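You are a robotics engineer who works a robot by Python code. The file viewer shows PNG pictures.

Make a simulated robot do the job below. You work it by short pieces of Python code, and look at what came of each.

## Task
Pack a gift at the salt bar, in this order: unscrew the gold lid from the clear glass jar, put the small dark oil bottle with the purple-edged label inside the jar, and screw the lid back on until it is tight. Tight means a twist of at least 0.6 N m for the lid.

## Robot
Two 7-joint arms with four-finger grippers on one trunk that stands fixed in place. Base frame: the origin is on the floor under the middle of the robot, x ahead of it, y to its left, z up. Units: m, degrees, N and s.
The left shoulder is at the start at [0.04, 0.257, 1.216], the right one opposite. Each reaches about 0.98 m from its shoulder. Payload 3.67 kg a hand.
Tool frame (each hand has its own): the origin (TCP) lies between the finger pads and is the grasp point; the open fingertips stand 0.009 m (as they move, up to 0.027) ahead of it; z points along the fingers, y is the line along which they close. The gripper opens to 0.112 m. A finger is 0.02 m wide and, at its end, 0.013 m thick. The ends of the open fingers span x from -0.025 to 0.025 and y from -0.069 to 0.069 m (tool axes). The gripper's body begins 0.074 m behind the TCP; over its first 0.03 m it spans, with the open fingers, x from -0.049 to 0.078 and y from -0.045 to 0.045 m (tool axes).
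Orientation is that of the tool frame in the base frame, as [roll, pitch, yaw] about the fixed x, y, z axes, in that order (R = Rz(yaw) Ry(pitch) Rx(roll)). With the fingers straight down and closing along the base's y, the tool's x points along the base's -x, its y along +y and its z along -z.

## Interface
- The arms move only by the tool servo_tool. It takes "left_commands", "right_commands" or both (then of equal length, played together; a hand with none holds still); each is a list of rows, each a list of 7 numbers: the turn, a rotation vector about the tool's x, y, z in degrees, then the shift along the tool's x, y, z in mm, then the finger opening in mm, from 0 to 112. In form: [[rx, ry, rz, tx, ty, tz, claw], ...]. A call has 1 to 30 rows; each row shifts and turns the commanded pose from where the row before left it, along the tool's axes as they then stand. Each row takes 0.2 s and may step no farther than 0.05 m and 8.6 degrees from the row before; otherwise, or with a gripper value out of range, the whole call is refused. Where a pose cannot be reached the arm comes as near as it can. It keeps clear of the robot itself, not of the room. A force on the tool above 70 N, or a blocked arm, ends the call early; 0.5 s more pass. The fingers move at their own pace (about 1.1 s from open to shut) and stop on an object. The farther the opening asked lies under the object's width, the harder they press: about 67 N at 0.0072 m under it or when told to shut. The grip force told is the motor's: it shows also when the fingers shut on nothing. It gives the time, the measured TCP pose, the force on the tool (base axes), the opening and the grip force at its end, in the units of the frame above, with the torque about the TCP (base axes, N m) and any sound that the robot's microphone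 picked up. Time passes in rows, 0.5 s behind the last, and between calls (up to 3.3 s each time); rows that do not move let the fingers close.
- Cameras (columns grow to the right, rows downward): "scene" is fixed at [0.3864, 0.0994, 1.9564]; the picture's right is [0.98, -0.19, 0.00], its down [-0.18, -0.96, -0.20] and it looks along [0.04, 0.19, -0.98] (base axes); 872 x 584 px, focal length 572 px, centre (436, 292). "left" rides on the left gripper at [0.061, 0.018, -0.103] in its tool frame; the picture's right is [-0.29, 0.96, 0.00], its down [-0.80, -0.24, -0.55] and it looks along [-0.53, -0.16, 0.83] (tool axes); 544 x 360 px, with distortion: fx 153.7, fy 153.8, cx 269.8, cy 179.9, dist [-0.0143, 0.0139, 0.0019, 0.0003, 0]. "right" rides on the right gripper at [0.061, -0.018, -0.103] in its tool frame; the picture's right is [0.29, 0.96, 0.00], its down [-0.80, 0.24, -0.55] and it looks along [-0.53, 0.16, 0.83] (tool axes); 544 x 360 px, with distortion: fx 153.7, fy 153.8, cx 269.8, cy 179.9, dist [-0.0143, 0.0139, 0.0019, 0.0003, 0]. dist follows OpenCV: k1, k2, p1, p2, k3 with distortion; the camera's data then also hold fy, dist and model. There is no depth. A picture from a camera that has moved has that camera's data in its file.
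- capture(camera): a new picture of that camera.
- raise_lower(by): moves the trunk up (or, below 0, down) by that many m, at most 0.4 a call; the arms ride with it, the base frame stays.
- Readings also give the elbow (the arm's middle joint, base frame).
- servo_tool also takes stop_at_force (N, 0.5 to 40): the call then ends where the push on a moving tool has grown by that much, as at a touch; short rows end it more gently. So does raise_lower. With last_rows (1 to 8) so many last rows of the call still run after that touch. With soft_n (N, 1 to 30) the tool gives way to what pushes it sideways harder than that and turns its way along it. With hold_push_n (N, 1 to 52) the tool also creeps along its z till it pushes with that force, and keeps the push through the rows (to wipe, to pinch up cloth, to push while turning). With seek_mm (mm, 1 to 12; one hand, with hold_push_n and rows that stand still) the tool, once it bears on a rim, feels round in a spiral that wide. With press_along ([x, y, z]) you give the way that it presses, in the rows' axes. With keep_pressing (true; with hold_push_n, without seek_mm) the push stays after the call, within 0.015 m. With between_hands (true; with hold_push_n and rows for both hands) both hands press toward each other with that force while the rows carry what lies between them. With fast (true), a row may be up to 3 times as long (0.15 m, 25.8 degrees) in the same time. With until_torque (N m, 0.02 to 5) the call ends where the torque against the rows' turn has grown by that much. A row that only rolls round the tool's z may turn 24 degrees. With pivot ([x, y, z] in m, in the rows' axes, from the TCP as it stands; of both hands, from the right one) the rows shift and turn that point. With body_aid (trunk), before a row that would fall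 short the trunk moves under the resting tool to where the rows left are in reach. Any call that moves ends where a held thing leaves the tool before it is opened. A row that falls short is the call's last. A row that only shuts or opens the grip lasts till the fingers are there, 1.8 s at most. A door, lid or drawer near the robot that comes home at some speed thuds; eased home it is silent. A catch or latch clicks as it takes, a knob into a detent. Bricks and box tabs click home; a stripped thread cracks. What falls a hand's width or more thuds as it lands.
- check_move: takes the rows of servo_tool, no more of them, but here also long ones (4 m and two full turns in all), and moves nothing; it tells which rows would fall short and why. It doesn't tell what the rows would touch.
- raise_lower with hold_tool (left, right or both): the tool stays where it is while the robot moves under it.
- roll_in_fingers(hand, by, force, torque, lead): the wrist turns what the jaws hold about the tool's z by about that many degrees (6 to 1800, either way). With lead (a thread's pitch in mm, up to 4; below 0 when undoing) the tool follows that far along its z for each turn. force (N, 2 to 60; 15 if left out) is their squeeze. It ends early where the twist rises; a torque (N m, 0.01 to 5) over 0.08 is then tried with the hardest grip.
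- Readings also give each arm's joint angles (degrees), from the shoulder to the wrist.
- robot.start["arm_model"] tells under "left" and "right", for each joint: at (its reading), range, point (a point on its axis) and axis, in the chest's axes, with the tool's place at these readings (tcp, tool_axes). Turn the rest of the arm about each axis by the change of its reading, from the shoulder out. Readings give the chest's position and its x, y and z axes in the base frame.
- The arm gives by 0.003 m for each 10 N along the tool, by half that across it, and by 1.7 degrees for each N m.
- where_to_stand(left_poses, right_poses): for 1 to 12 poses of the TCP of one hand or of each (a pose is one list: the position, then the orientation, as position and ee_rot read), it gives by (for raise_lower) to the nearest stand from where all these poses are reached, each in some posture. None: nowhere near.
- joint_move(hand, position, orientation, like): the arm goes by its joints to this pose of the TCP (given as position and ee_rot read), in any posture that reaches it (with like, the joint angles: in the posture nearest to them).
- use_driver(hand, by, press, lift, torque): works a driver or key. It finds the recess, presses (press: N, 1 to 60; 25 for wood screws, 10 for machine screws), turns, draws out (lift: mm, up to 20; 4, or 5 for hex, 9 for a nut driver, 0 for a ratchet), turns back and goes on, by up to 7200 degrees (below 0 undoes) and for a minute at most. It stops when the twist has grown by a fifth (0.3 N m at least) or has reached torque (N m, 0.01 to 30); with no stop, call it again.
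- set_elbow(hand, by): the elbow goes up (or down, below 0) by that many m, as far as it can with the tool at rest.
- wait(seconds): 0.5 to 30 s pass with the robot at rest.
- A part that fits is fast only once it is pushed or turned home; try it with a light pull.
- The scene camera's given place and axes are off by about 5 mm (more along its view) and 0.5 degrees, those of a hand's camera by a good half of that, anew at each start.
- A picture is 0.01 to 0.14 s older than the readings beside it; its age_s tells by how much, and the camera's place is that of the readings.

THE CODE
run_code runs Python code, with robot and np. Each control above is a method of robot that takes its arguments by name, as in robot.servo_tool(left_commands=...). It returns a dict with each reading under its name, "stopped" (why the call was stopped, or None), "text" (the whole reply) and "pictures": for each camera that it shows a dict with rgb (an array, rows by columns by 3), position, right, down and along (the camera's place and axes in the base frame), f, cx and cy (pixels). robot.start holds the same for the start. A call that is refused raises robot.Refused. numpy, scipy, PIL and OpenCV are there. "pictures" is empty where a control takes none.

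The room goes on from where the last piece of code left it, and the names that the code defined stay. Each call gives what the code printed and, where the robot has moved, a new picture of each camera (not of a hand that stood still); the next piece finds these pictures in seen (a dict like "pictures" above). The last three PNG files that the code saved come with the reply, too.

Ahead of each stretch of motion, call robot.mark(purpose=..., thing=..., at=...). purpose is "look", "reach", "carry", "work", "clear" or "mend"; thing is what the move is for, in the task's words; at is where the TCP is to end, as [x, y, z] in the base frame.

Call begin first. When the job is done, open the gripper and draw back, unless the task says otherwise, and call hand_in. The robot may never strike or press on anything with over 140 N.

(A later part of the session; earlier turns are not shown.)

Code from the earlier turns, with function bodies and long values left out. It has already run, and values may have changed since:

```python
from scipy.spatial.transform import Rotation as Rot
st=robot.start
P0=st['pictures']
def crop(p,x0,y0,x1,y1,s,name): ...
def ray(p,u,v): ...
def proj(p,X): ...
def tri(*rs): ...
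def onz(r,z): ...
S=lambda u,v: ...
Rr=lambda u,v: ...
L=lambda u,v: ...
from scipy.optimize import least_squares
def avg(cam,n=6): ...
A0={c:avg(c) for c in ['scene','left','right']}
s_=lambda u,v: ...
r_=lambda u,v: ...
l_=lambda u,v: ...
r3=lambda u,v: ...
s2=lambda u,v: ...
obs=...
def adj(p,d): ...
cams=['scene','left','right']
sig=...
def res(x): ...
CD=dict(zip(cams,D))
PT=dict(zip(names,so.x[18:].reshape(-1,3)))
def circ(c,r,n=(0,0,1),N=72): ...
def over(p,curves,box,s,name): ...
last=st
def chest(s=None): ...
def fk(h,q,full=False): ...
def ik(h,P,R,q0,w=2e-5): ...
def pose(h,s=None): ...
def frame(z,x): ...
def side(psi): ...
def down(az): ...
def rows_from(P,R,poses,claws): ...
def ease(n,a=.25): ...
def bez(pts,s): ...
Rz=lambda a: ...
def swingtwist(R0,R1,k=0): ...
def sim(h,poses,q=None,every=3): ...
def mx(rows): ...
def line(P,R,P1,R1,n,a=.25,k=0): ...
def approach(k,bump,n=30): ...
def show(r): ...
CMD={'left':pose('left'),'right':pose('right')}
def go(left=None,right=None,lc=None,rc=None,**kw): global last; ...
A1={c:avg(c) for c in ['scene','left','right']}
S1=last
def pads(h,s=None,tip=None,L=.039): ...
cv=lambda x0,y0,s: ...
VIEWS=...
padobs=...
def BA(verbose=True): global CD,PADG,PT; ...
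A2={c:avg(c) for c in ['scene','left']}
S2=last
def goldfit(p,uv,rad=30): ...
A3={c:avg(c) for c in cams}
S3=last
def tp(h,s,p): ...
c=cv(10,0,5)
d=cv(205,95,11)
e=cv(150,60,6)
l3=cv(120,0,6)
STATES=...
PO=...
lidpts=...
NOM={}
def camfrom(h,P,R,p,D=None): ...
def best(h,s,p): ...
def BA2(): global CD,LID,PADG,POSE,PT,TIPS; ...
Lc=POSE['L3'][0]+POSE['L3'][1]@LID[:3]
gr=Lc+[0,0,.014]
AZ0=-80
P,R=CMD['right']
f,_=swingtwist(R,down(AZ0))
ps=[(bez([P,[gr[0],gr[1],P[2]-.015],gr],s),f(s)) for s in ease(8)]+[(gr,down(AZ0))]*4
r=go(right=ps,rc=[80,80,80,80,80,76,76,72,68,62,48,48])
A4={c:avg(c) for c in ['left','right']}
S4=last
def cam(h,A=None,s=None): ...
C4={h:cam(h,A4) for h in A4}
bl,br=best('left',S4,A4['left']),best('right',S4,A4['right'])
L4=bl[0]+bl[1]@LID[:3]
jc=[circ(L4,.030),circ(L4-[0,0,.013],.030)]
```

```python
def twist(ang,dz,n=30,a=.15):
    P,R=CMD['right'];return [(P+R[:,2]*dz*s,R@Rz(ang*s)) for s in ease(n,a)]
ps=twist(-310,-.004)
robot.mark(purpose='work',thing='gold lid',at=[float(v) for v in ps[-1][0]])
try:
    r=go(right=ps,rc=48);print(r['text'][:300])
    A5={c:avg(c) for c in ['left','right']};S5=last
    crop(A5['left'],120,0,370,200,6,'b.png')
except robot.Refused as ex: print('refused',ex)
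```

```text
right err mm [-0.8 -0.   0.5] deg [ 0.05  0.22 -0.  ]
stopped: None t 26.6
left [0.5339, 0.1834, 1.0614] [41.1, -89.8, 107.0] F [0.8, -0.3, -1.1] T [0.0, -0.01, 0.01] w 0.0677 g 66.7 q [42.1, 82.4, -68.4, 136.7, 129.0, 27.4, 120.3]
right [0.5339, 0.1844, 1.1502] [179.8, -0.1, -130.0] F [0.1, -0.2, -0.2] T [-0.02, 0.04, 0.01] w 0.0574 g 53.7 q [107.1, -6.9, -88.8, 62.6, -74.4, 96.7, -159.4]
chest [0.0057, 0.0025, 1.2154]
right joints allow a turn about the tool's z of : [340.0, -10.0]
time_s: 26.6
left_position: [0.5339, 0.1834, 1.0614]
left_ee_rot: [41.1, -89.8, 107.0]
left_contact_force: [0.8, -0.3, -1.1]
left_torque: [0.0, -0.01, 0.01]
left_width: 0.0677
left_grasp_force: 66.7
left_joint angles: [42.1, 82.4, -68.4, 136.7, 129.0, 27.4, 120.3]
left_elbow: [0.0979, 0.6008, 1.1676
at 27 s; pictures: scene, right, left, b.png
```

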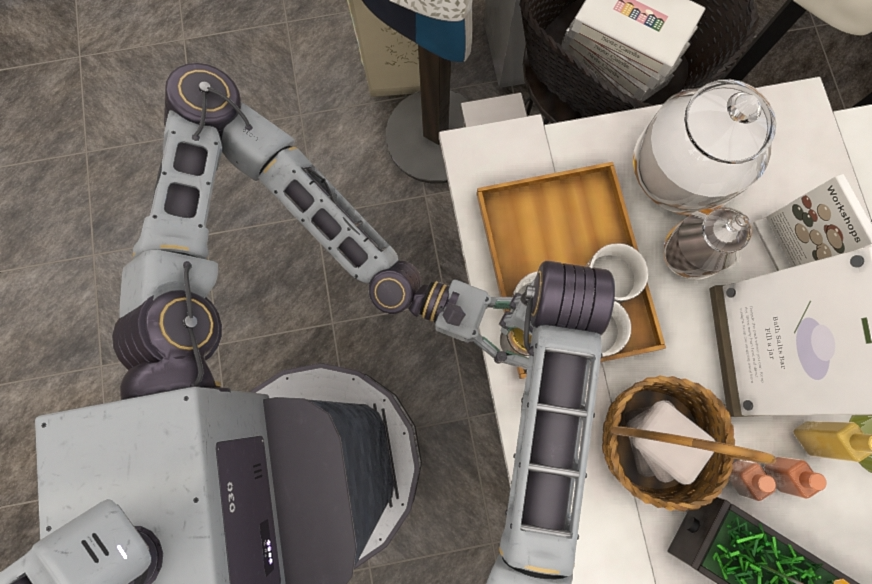

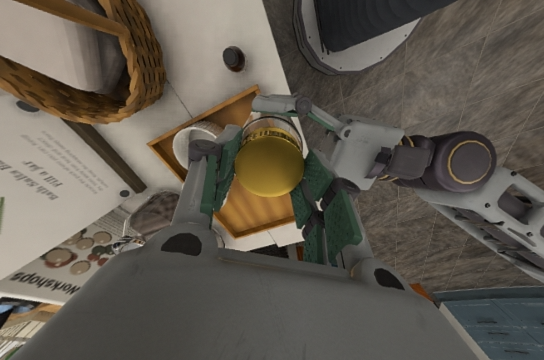

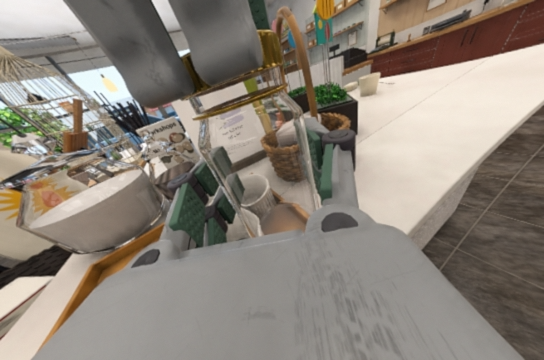

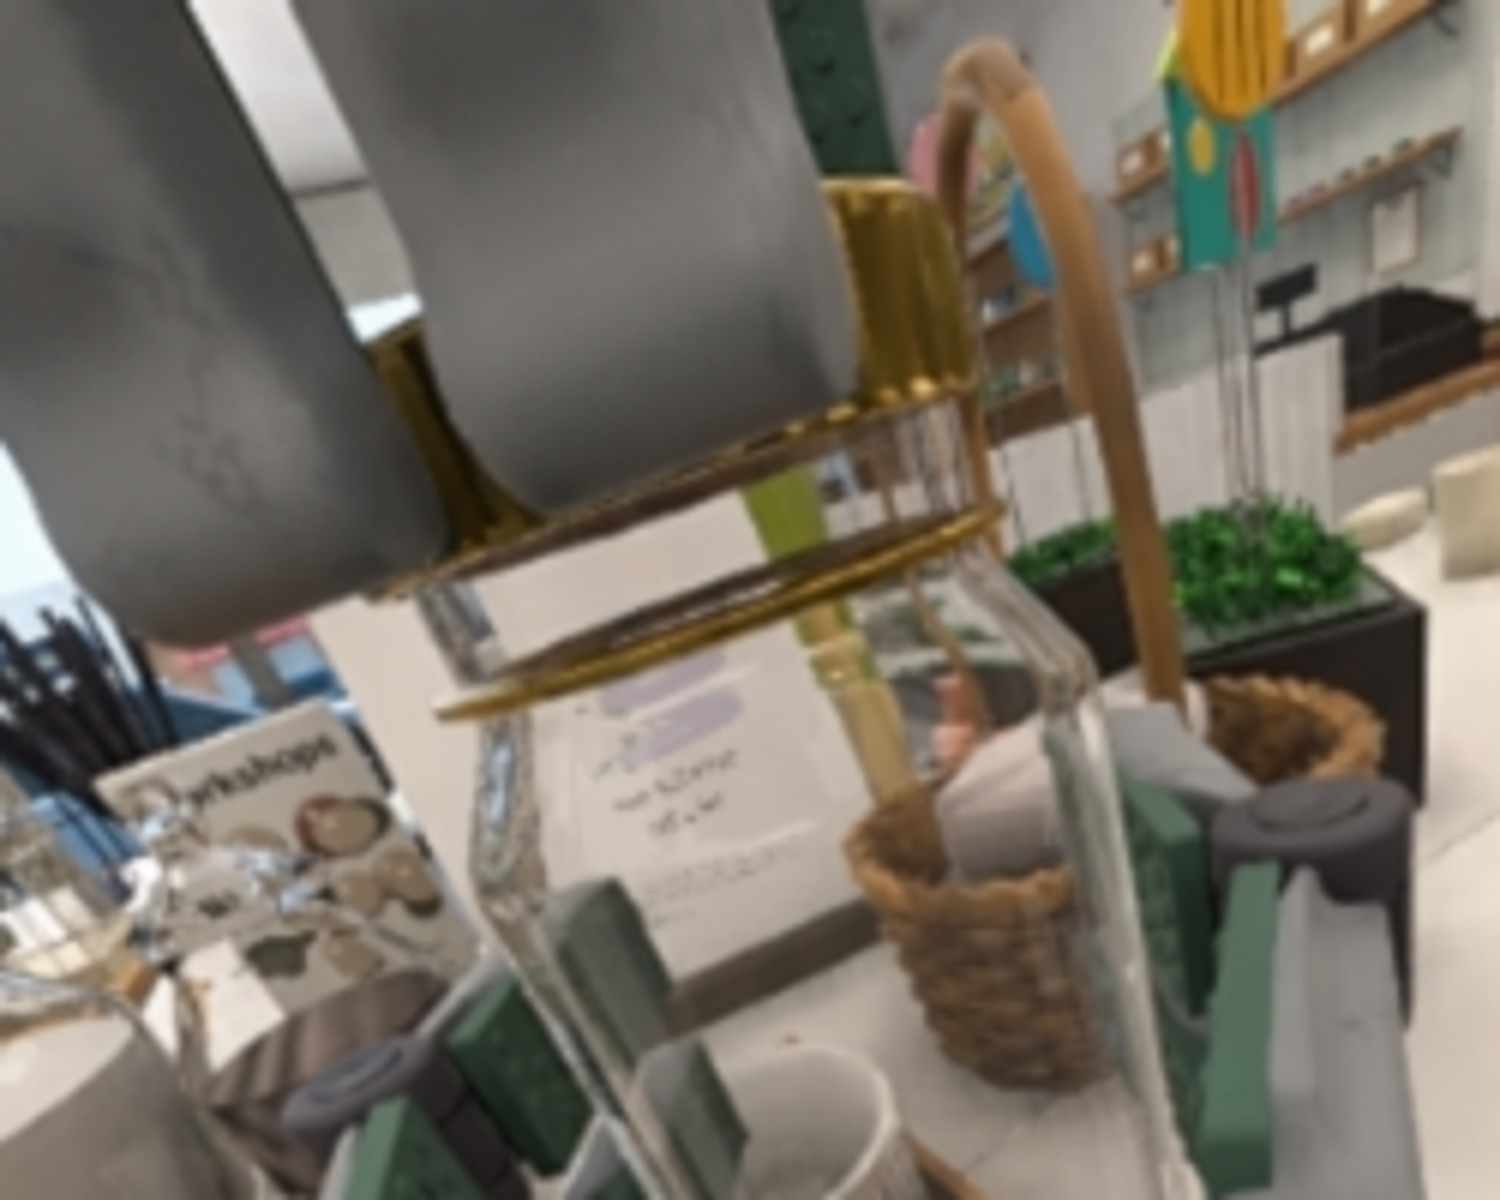

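```python
REL_OFF=(CMD['left'],CMD['right'])
ps=twist(0,-.025,n=6,a=.3)
LIDSPOT=np.array([.555,-.035,.90+.027])
robot.mark(purpose='carry',thing='gold lid',at=[float(v) for v in LIDSPOT])
r=go(right=ps,rc=48,stop_at_force=5)
A6={c:avg(c) for c in ['left','right']};S6=last
crop(A6['left'],120,0,370,200,6,'b.png')
```

```text
right err mm [-0.1  0.7  1.6] deg [ 0.05  0.22 -0.1 ]
stopped: None t 28.1
left [0.5339, 0.1833, 1.0614] [32.8, -89.7, 115.4] F [0.5, 0.4, -0.9] T [0.02, 0.01, -0.03] w 0.0677 g 66.1 q [42.1, 82.4, -68.4, 136.7, 129.0, 27.4, 120.3]
right [0.5346, 0.1851, 1.1763] [179.8, -0.1, -130.1] F [0.5, -0.2, 0.1] T [0.02, 0.01, 0.05] w 0.0574 g 54.1 q [108.8, -7.9, -87.5, 60.1, -73.6, 98.8, -160.2]
chest [0.0056, 0.0024, 1.2154]
right joints allow a turn about the tool's z of : [340.0, -10.0]
at 28 s; pictures: scene, right, left, b.png
```

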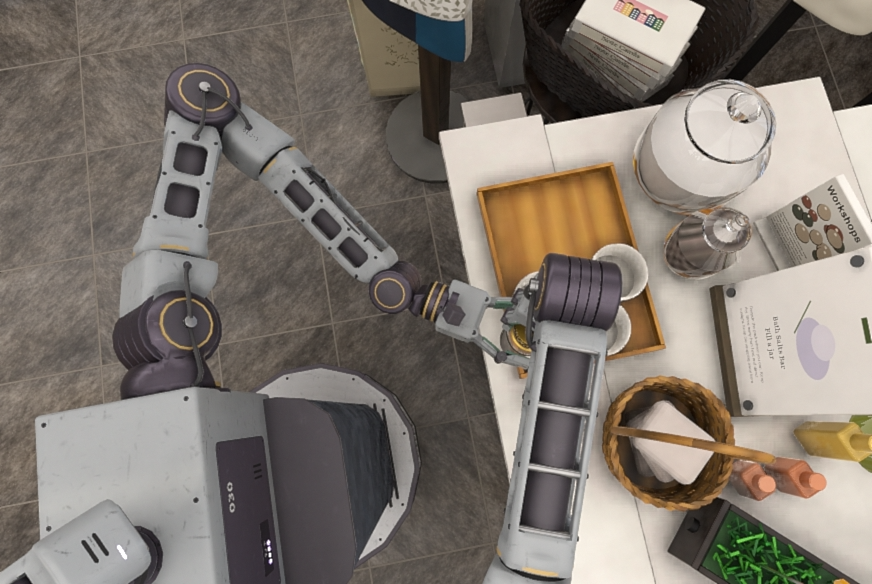

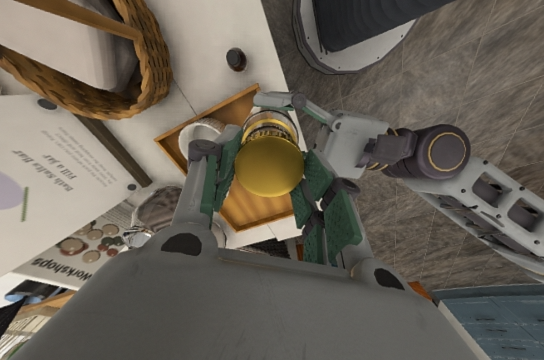

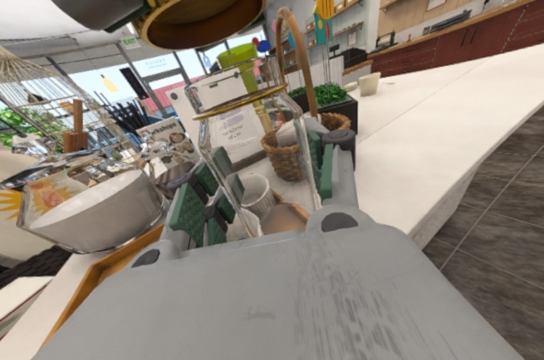

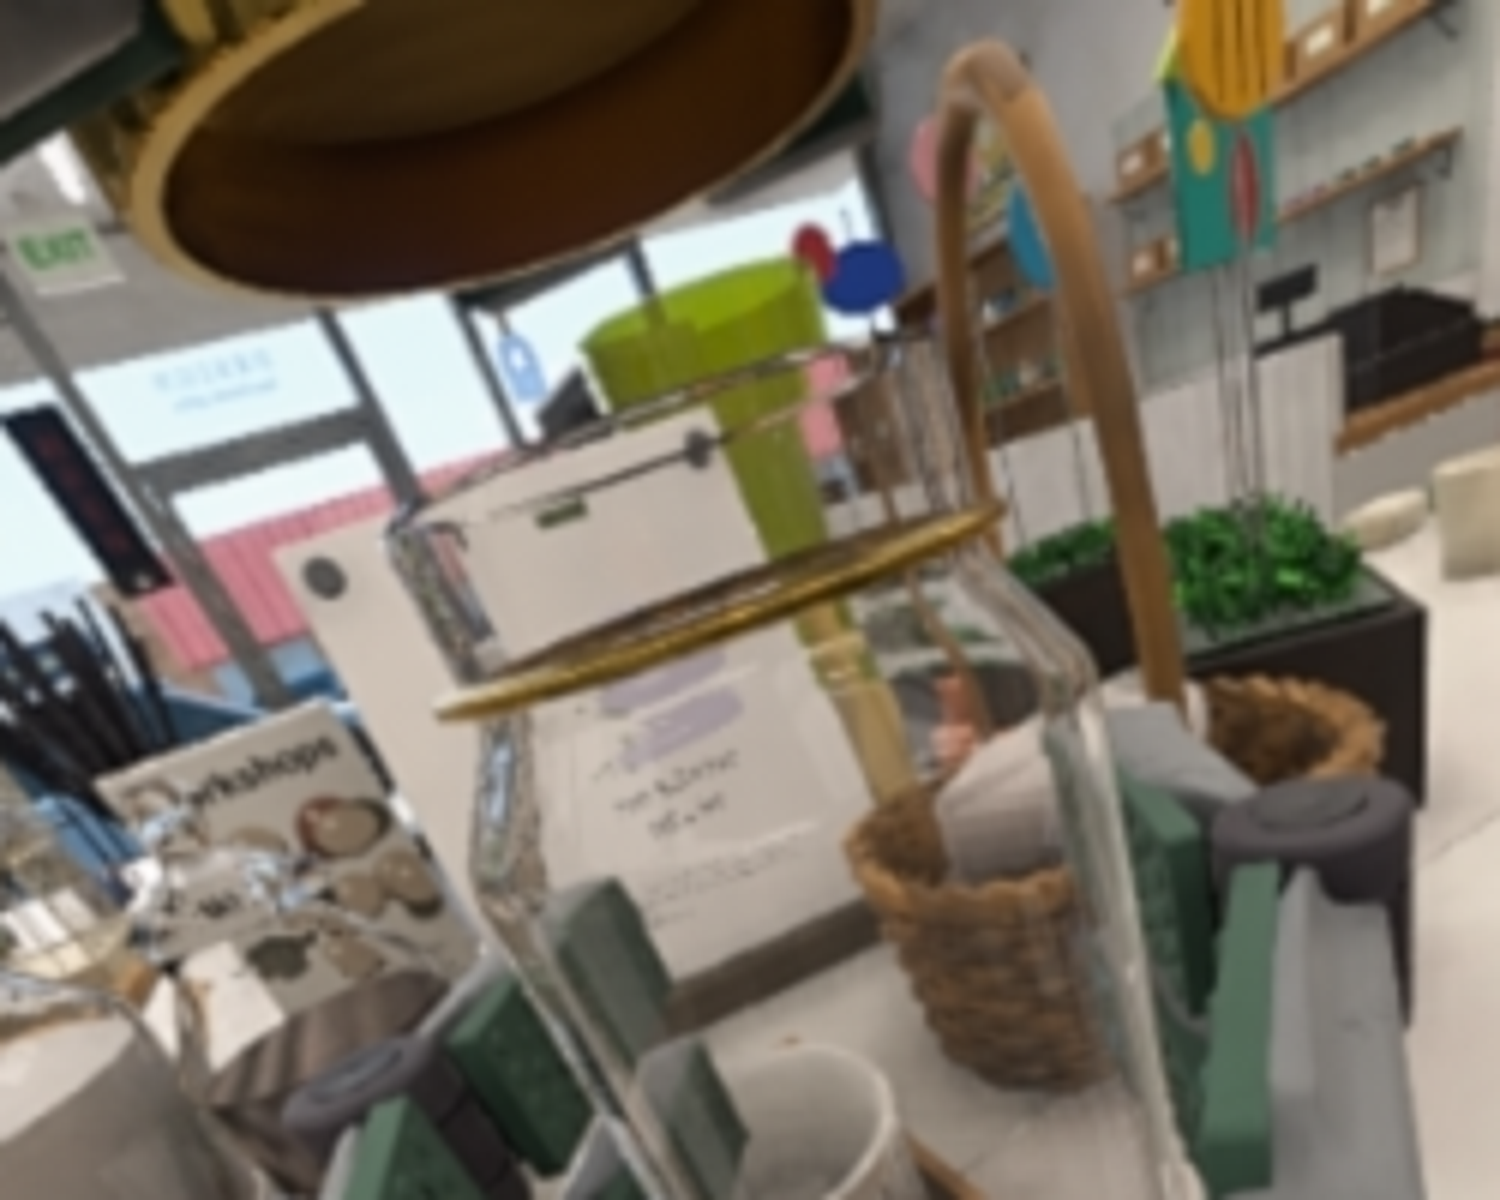

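```python
Cs=adj(A0['scene'],CD['scene'])
print('basket edge',onz(ray(Cs,603,440),.99),onz(ray(Cs,612,470),.99))
print('bottle',tri(ray(Cs,*obs['bt']['scene']),ray(cam('right',A3,S3),*obs['bt']['right3']),ray(cam('right',P0,st),*obs['bt']['right'])))
BT=PT['bt'].copy()
WT=np.array([.545,.265,1.06]);RT=side(-25)@Rz(60)
PL,RL=CMD['left'];PR,RR=CMD['right']
RLID=down(220)
LIDSPOT=np.array([.555,-.035,.899+.026])
n=20;f,_=swingtwist(RR,RLID)
up=LIDSPOT+[0,0,.010]
psR=[(bez([PR,[.545,.04,1.18],[.555,-.035,1.10],up],s),f(s)) for s in ease(n,.35)]
psL=[(PL,RL)]*3+line(PL,RL,WT,RT,n-3,.35)
rl=rows_from(PL,RL,psL,55);rr=rows_from(PR,RR,psR,48);print(mx(rl),mx(rr))
sim('left',psL,every=6)
ax=RT[:,0];mouth=WT+RT@[.067,-.0008,0];print('axis',ax,'mouth',mouth)
RB=down(210);sw,_=swingtwist(RB,frame(-ax,[1,0,0]));RI=sw(1,0)
bg=BT+[0,0,.016]
rest=line(up,RLID,bg,RB,4)+line(bg,RB,mouth+ax*.11,RI,10)+line(mouth+ax*.11,RI,mouth+ax*.03,RI,3)
sim('right',psR+rest,every=3)
ex=psR[1::2]+rest
print(robot.check_move(left_commands=rows_from(PL,RL,psL[1::2]+[psL[-1]]*len(rest),55),right_commands=rows_from(PR,RR,ex,48))['text'])
bc=[circ(BT,.0095),circ(BT-[0,0,.017],.0095),circ([BT[0],BT[1],.899],.0155),circ([BT[0],BT[1],.899+.048],.0155)]
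over(cam('right',A5,S5),bc,(210,35,260,85),18,'a.png');over(cam('right',A4,S4),bc,(267,25,317,75),18,'b.png')
```

```text
basket edge [ 0.637  -0.0027  0.99  ] [ 0.6401 -0.0515  0.99  ]
bottle (array([0.5517, 0.0792, 0.9755]), [0.0003, 0.0002, 0.0002])
(np.float64(5.466665126251918), np.float64(7.4422652061026975)) (np.float64(0.7692307692307713), np.float64(28.07702687054127))
0 [ 42.  82. -68. 136. 129.  26. 121.] dq 1 e 0.0000 tcp [0.53 0.18 1.06] wr [0.35 0.3  1.06] el [0.1  0.6  1.17]
6 [ 42.  84. -69. 136. 127.  27. 116.] dq 2 e 0.0000 tcp [0.54 0.19 1.06] wr [0.35 0.31 1.06] el [0.1  0.6  1.17]
12 [ 43.  88. -70. 135. 123.  28.  92.] dq 4 e 0.0000 tcp [0.54 0.24 1.06] wr [0.34 0.34 1.06] el [0.08 0.61 1.19]
18 [ 43.  91. -70. 134. 120.  29.  75.] dq 1 e 0.0000 tcp [0.54 0.26 1.06] wr [0.34 0.36 1.06] el [0.07 0.61 1.21]
19 [ 43.  91. -70. 134. 120.  29.  74.] dq 0 e 0.0000 tcp [0.55 0.26 1.06] wr [0.34 0.36 1.06] el [0.07 0.61 1.21]
axis [-0.366  -0.7849  0.5   ] mouth [0.5206 0.2128 1.0942]
0 [ 109.   -8.  -88.   59.  -74.   99. -161.] dq 1 e 0.0000 tcp [0.53 0.18 1.17] wr [0.53 0.18 1.4 ] el [ 0.37 -0.17  1.33]
3 [ 108.   -2.  -88.   66.  -74.   99. -159.] dq 3 e 0.0000 tcp [0.54 0.15 1.17] wr [0.54 0.15 1.4 ] el [ 0.37 -0.21  1.33]
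6 [ 107.    8.  -89.   77.  -74.   98. -157.] dq 4 e 0.0000 tcp [0.54 0.08 1.16] wr [0.54 0.08 1.38] el [ 0.38 -0.28  1.32]
9 [ 104.   18.  -91.   87.  -77.   95. -157.] dq 3 e 0.0000 tcp [0.55 0.02 1.12] wr [0.55 0.02 1.34] el [ 0.37 -0.34  1.3 ]
12 [ 100.   25.  -95.   92.  -81.   89. -155.] dq 2 e 0.0000 tcp [ 0.55 -0.02  1.05] wr [ 0.55 -0.02  1.27] el [ 0.37 -0.37  1.27]
15 [  95.   27.  -99.   94.  -86.   83. -154.] dq 2 e 0.0000 tcp [ 0.55 -0.03  0.98] wr [ 0.55 -0.03  1.2 ] el [ 0.37 -0.39  1.24]
18 [  93.   26. -101.   93.  -88.   80. -153.] dq 1 e 0.0000 tcp [ 0.55 -0.03  0.94] wr [ 0.55 -0.03  1.16] el [ 0.37 -0.38  1.22]
21 [  94.   18.  -99.   88.  -86.   83. -146.] dq 5 e 0.0000 tcp [0.55 0.02 0.96] wr [0.55 0.02 1.19] el [ 0.38 -0.34  1.23]
24 [  95.   11.  -96.   83.  -84.   84. -138.] dq 2 e 0.0000 tcp [0.55 0.08 1.  ] wr [0.55 0.08 1.22] el [ 0.39 -0.29  1.25]
27 [  95.   23.  -90.  101.  -90.   69. -131.] dq 6 e 0.0000 tcp [0.53 0.1  1.05] wr [0.49 0.02 1.26] el [ 0.38 -0.36  1.25]
30 [  92.   33.  -85.  116. -103.   52. -121.] dq 6 e 0.0000 tcp [0.5  0.12 1.11] wr [ 0.43 -0.03  1.27] el [ 0.35 -0.42  1.23]
33 [  88.   37.  -82.  123. -115.   42. -112.] dq 2 e 0.0000 tcp [0.48 0.13 1.15] wr [ 0.4  -0.05  1.26] el [ 0.34 -0.44  1.21]
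36 [  85.   26.  -85.  112. -122.   40. -111.] dq 3 e 0.0000 tcp [0.51 0.19 1.11] wr [0.43 0.02 1.22] el [ 0.37 -0.38  1.19]
every row is in reach
at 28 s; pictures: scene, a.png, b.png
```

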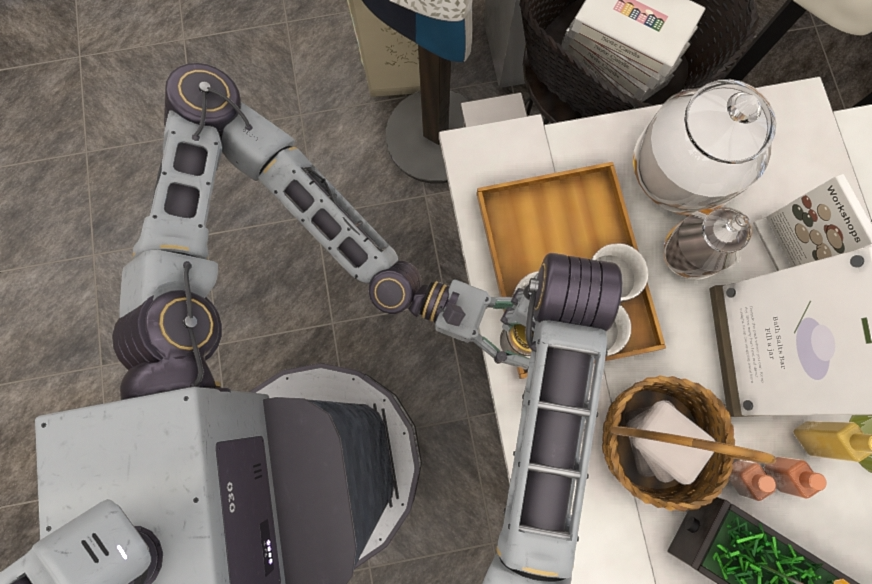

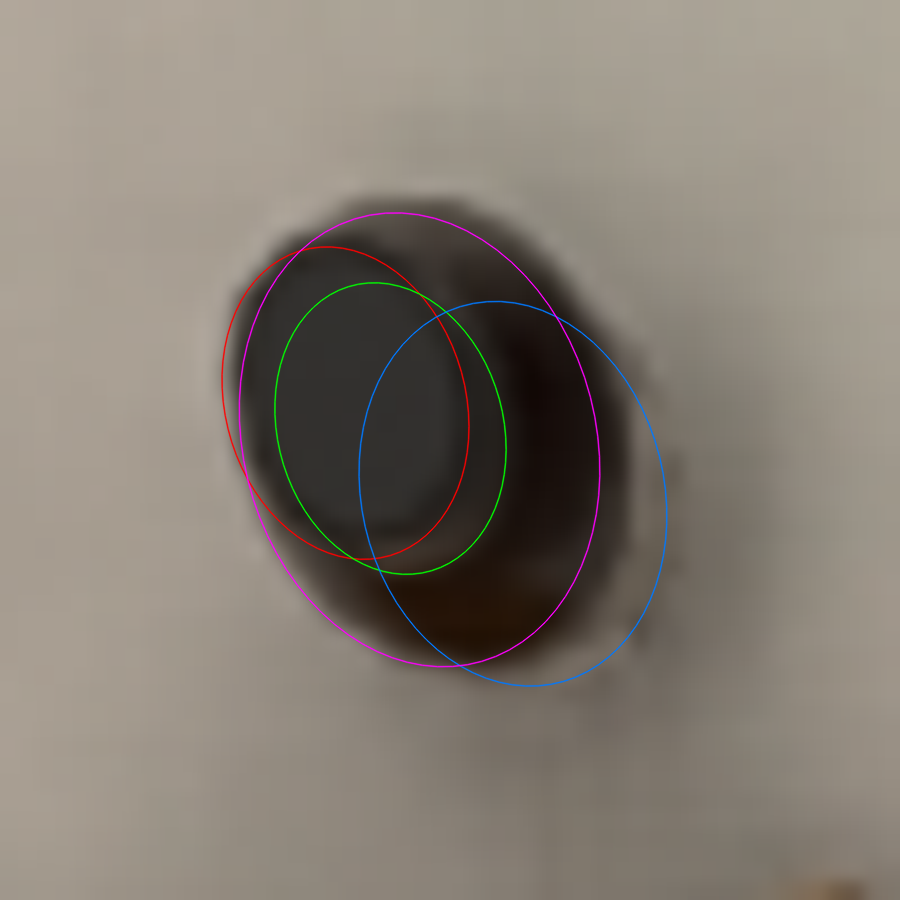

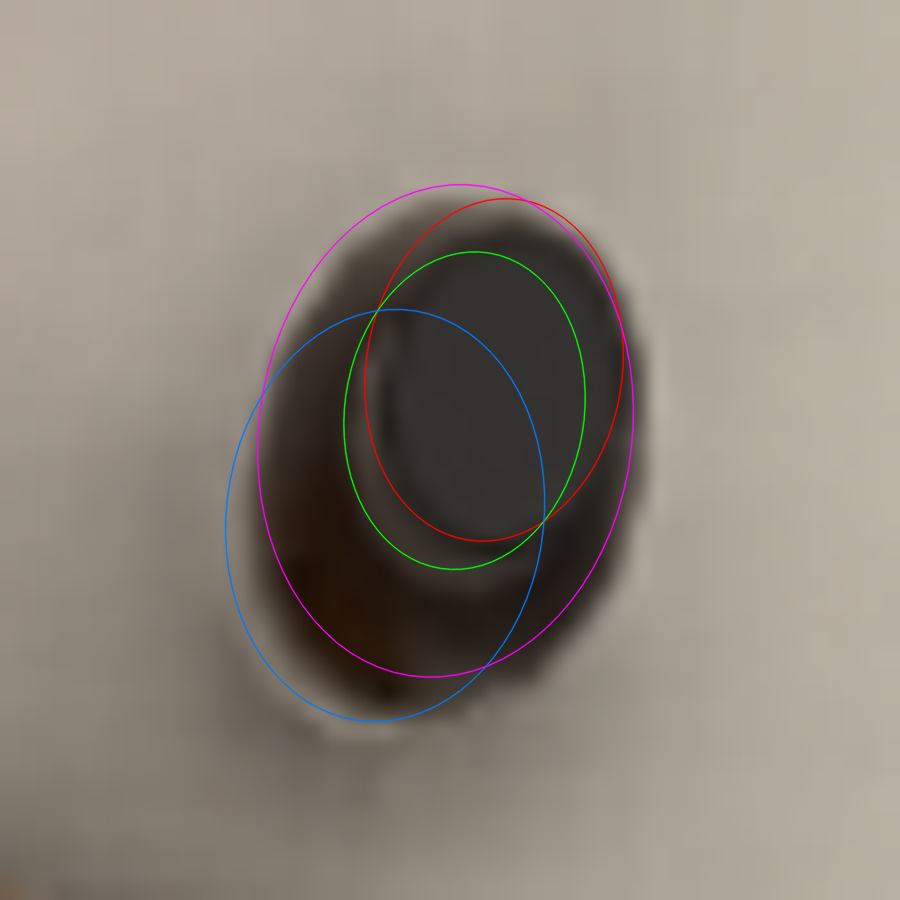

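```python
LIDSPOT=np.array([.537,-.04,.925]);up=LIDSPOT+[0,0,.009]
robot.mark(purpose='carry',thing='gold lid',at=[float(v) for v in LIDSPOT])
psR=[(bez([PR,[.536,.04,1.18],[.537,-.04,1.10],up],s),f(s)) for s in ease(n,.35)]
r=go(left=psL,lc=55,right=psR,rc=48)
if not r['stopped']:
    r=go(right=[(up-[0,0,.002*i],RLID) for i in range(1,9)],rc=48,stop_at_force=2.5)
A7={c:avg(c) for c in cams};S7=last
crop(A7['right'],150,60,450,300,5,'b.png')
```

```text
left err mm [-0.4  0.9 -2.2] deg [-0.05  0.12 -0.05]
right err mm [0.7 0.9 0.5] deg [-0.22 -0.05  0.2 ]
stopped: None t 33.1
left [0.5446, 0.2659, 1.0578] [-90.1, -30.1, -115.0] F [0.2, 0.3, -1.4] T [0.0, -0.03, 0.01] w 0.0677 g 67.0 q [41.5, 91.5, -68.9, 134.7, 120.2, 29.2, 74.3]
right [0.5377, -0.0391, 0.9345] [-179.8, -0.1, -139.8] F [0.1, -0.2, -0.7] T [-0.04, -0.02, 0.02] w 0.0574 g 54.2 q [93.6, 28.4, -101.7, 98.2, -88.5, 79.7, -150.9]
chest [0.0057, 0.0027, 1.2159]
left joints allow a turn about the tool's z of : [240.0, -90.0]
right joints allow a turn about the tool's z of : [320.0, -20.0]
right err mm [1.3 1.4 7.6] deg [-0.08 -0.06  0.2 ]
stopped: stopped in row 6 (right hand): the force on the tool changed by as much as was asked; the commanded pose now lies on the row's line, as far along as the tool got t 34.8
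left [0.5447, 0.2659, 1.0578] [-90.1, -30.1, -115.0] F [-1.0, 0.2, -2.0] T [0.0, 0.0, -0.01] w 0.0677 g 66.9 q [41.5, 91.4, -68.9, 134.7, 120.2, 29.2, 74.4]
right [0.5383, -0.0386, 0.9256] [-179.9, 0.0, -139.8] F [0.3, 0.3, 1.6] T [0.05, 0.02, -0.01] w 0.0574 g 53.9 q [92.9, 28.3, -102.1, 97.8, -89.2, 79.0, -151.0]
chest [0.0057, 0.0027, 1.2159]
right joints allow a turn about the tool's z of : [320.0, -20.0]
stopped in row 6 (right hand) : the force on the tool changed by as much as was asked; the commanded pose now lies on the row's line, as far along as the tool got
at 35 s; pictures: scene, right, left, b.png
```

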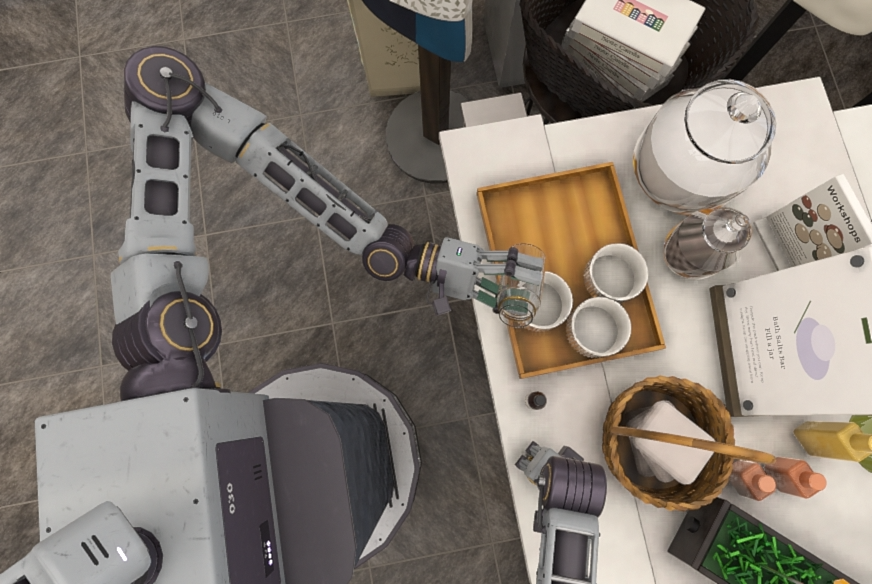

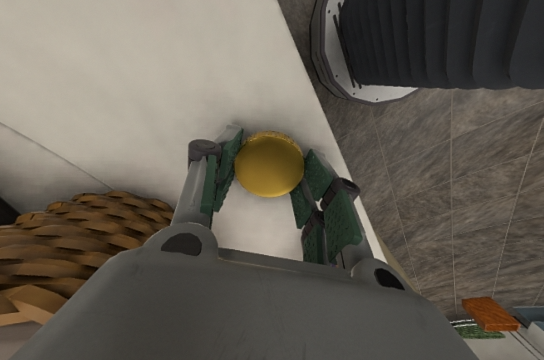

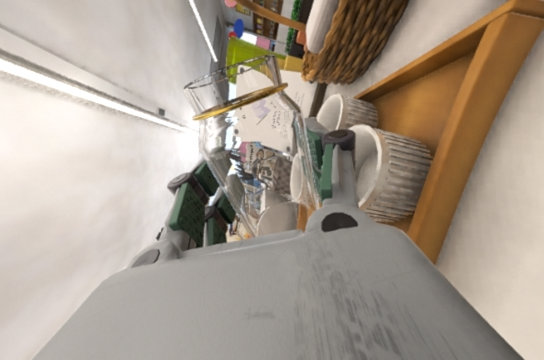

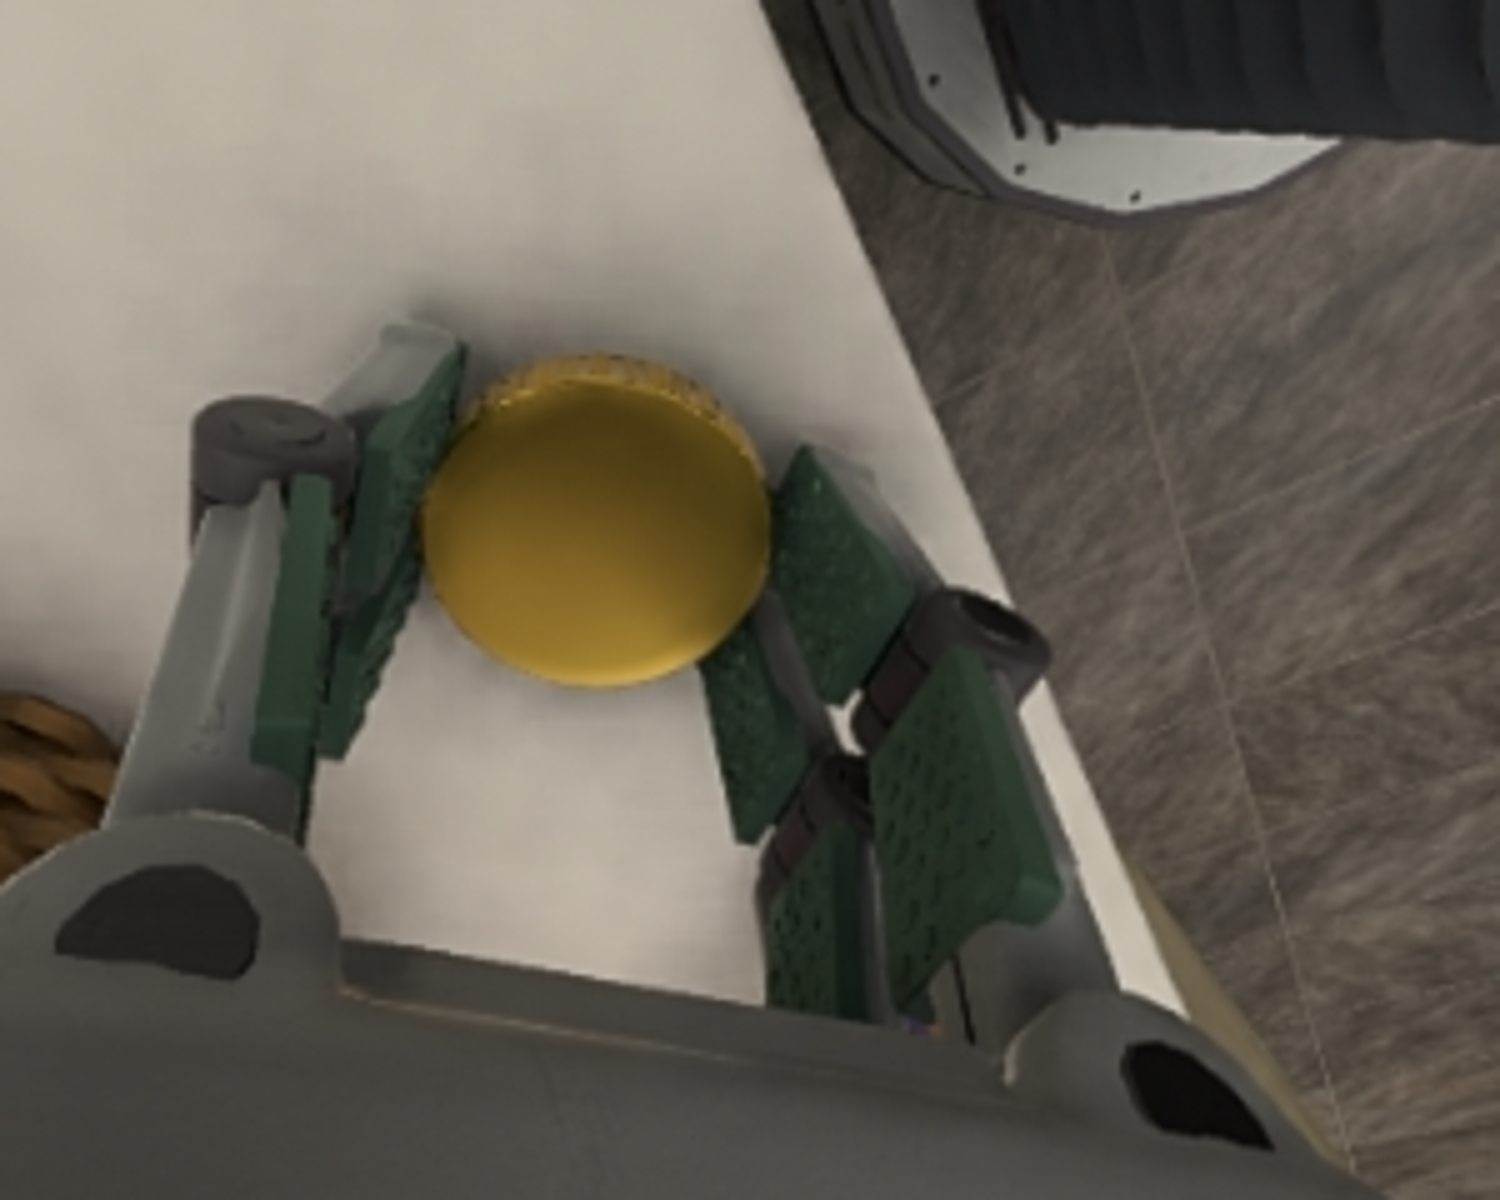

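```python
b7=best('right',S7,A7['right']);print(b7[0])
CMD['right']=(b7[0].copy(),RLID);LIDSET=b7[0].copy()
BT=np.array([.5517,.0796,.976]);bg=BT+[0,0,.017];hv=bg+[0,0,.018]
RB=down(215)
robot.mark(purpose='clear',thing='gold lid',at=[float(v) for v in LIDSET])
r=go(right=[(LIDSET,RLID)],rc=70)
robot.mark(purpose='reach',thing='small dark oil bottle',at=[float(v) for v in bg])
f,_=swingtwist(RLID,RB)
ps=[(bez([LIDSET,LIDSET+[0,0,.10],[.545,.02,1.045],hv],s),f(s)) for s in ease(12,.35)]
print(np.array([p for p,_ in ps]))
r=go(right=ps,rc=[70,70,70,70,64,58,52,46,40,40,40,40])
A8={c:avg(c) for c in cams};S8=last
bc=[circ(BT,.0095),circ(BT-[0,0,.017],.0095),circ([BT[0],BT[1],.8995],.0155),circ([BT[0],BT[1],.899+.048],.0155)]
over(cam('right',A8),bc,(220,90,330,200),10,'a.png');print(best('right',S8,A8['right'])[0])
```

```text
[ 0.5385 -0.0385  0.926 ]
right err mm [-0.8 -0.2  0.3] deg [-0.14  0.01  0.2 ]
stopped: None t 35.5
left [0.5447, 0.2659, 1.0579] [-90.1, -30.1, -115.0] F [-0.5, 0.2, -1.2] T [-0.02, 0.02, 0.0] w 0.0677 g 66.6 q [41.5, 91.5, -68.9, 134.7, 120.2, 29.2, 74.3]
right [0.5377, -0.0387, 0.9263] [-179.9, -0.1, -139.8] F [-0.4, -0.8, -0.6] T [-0.01, -0.03, -0.02] w 0.0703 g 0.2 q [92.9, 28.3, -102.1, 97.9, -89.2, 79.0, -150.9]
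chest [0.0057, 0.0028, 1.2159]
left_mean force : [-0.05, 0.22, -1.58]
right_mean force : [0.02, -0.27, 0.69]
right joints allow a turn about the tool's z of : [320.0, -20.0]
[[ 0.5385 -0.0384  0.9305]
 [ 0.5386 -0.0378  0.9434]
 [ 0.5388 -0.0353  0.9627]
 [ 0.5396 -0.0288  0.9852]
 [ 0.5409 -0.0172  1.0054]
 [ 0.5426 -0.0018  1.0188]
 [ 0.5446  0.0165  1.0255]
 [ 0.5469  0.037   1.026 ]
 [ 0.549   0.0553  1.0219]
 [ 0.5505  0.0687  1.0166]
 [ 0.5514  0.0769  1.0125]
 [ 0.5517  0.0796  1.011 ]]
right err mm [ 0.3 -0.2 -0.5] deg [-0.28  0.05 -0.1 ]
stopped: None t 38.3
left [0.5445, 0.266, 1.0578] [-90.1, -30.1, -115.0] F [0.1, 0.1, -1.4] T [0.01, 0.01, -0.03] w 0.0677 g 67.1 q [41.5, 91.4, -68.9, 134.7, 120.3, 29.3, 74.1]
right [0.552, 0.0794, 1.0105] [-179.8, -0.2, -145.1] F [-0.2, 0.3, -0.4] T [0.02, -0.01, 0.03] w 0.0397 g 0.0 q [97.5, 10.7, -96.5, 82.7, -82.4, 86.0, -143.7]
chest [0.0046, 0.0028, 1.2171]
right joints allow a turn about the tool's z of : [320.0, -20.0]
[0.5521 0.0795 1.0108]
at 38 s; pictures: scene, right, a.png
```

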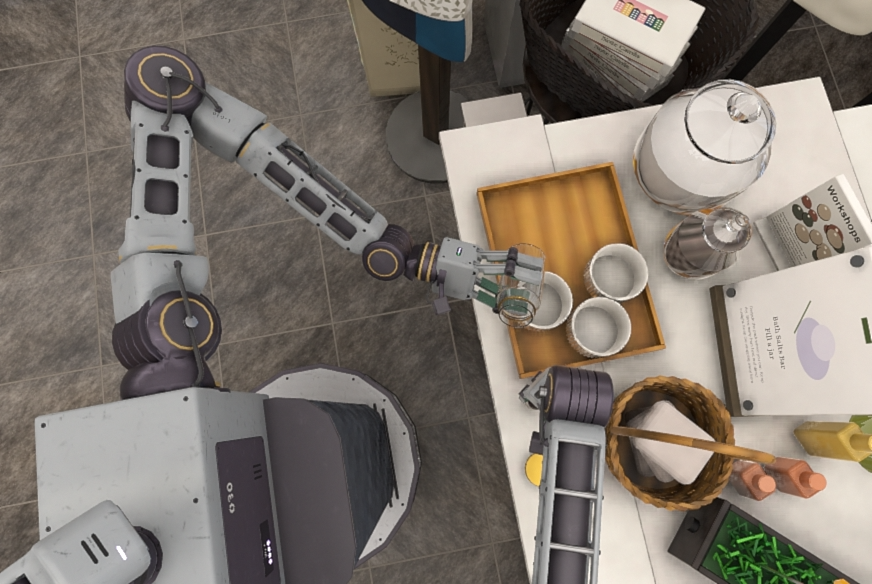

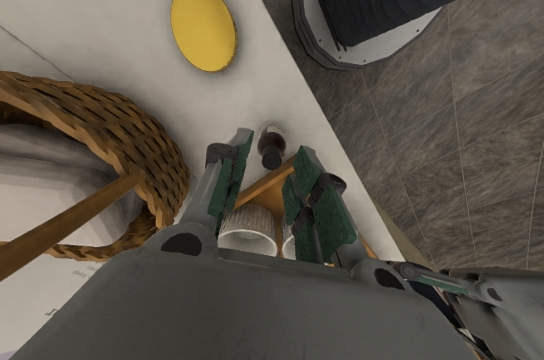

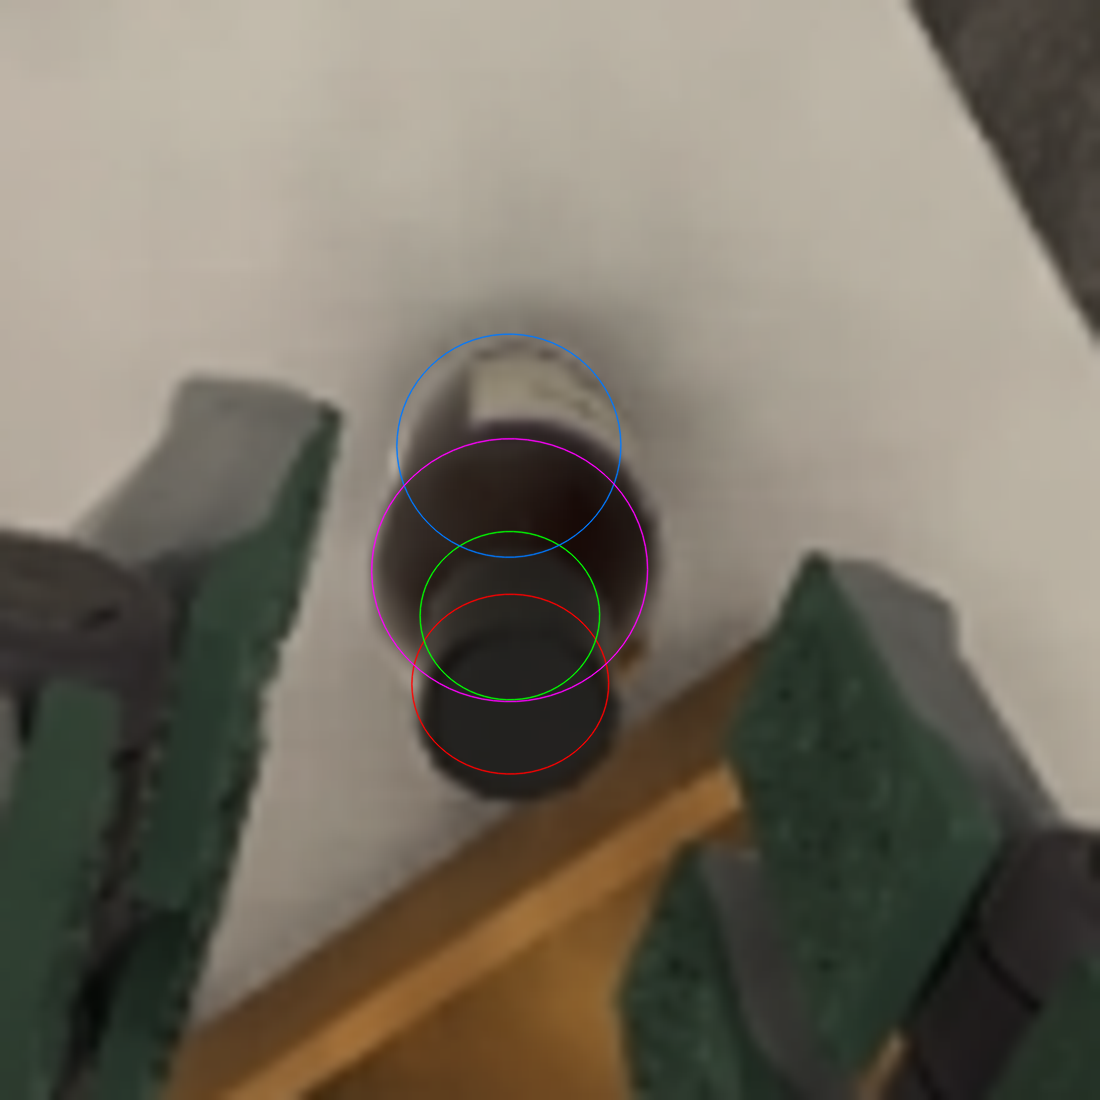

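```python
vs=[(Cs,obs['bt']['scene']),(cam('right',P0,st),obs['bt']['right']),(cam('right',A3,S3),obs['bt']['right3']),(cam('right',A4,S4),cv(267,25,18)(503,385)),(cam('right',A5,S5),cv(210,35,18)(350,388)),(cam('right',A8,S8),cv(220,90,10)(519,713))]
so=least_squares(lambda X:np.concatenate([proj(p,X)[0]-uv for p,uv in vs]),BT);print(so.x,so.fun)
BT2=so.x
bc=[circ(BT2,.0095),circ(BT2-[0,0,.02],.0095),circ([BT2[0],BT2[1],.8995],.0155),circ([BT2[0],BT2[1],.899+.048],.0155)]
p=cam('right',A8,S8);p['rgb']=(255*(p['rgb']/255.)**.6).astype(np.uint8)
over(p,bc,(240,110,305,180),15,'a.png')
```

```text
[0.5509 0.0799 0.9809] [-0.1103 -0.3042  0.3769  0.7731  0.5731  0.6031  0.1409 -0.4079 -0.3134  0.9106 -0.0214 -0.5768]
at 38 s; pictures: a.png
```

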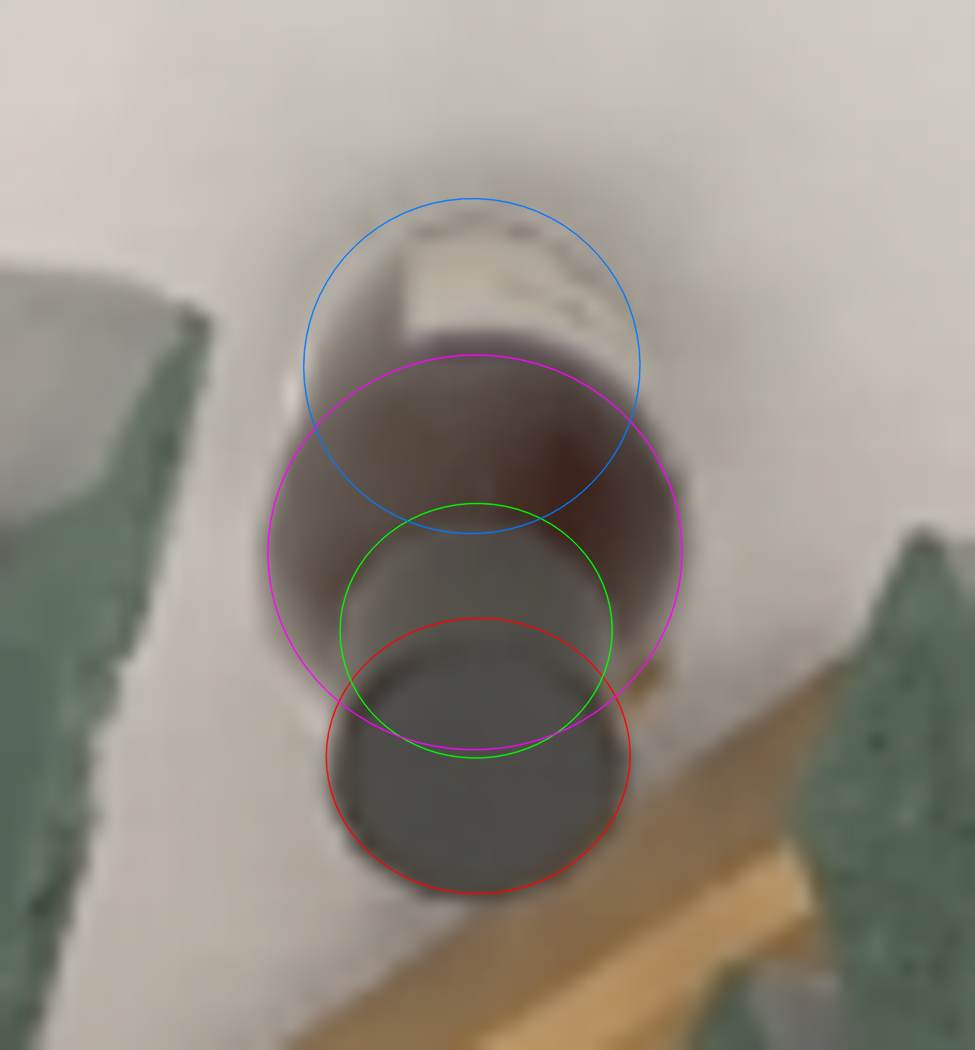

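```python
bg=np.array([.5513,.0802,.9955])
CMD['right']=((CMD['right'][0]+best('right',S8,A8['right'])[0])/2,RB)
ps=line(*CMD['right'],bg,RB,4)+[(bg,RB)]*3
r=go(right=ps,rc=[40,36,32,28,24,20,12.2])
A9={c:avg(c) for c in ['right']};S9=last
p=cam('right',A9,S9);p['rgb']=(255*(p['rgb']/255.)**.6).astype(np.uint8)
over(p,bc,(220,100,330,230),9,'a.png');print(best('right',S9,A9['right'])[0])
```

```text
right err mm [-0.1 -0.3  5.6] deg [ 0.  0. -0.]
stopped: None t 39.9
left [0.5444, 0.266, 1.0579] [-90.1, -30.1, -115.0] F [-0.2, 0.3, -1.7] T [-0.03, -0.02, 0.0] w 0.0677 g 66.8 q [41.5, 91.3, -68.9, 134.6, 120.3, 29.2, 74.1]
right [0.5512, 0.0799, 1.0011] [180.0, 0.0, -145.0] F [-0.7, 0.0, 10.4] T [-0.04, -0.21, 0.01] w 0.0297 g 65.1 q [96.7, 10.7, -96.9, 82.8, -83.0, 85.2, -143.6]
chest [0.0041, 0.003, 1.217]
left_mean force : [0.37, -0.26, -1.56]
right_mean force : [-0.16, 0.26, 10.38]
right joints allow a turn about the tool's z of : [320.0, -20.0]
[0.5514 0.0795 1.001 ]
at 40 s; pictures: scene, right, a.png
```

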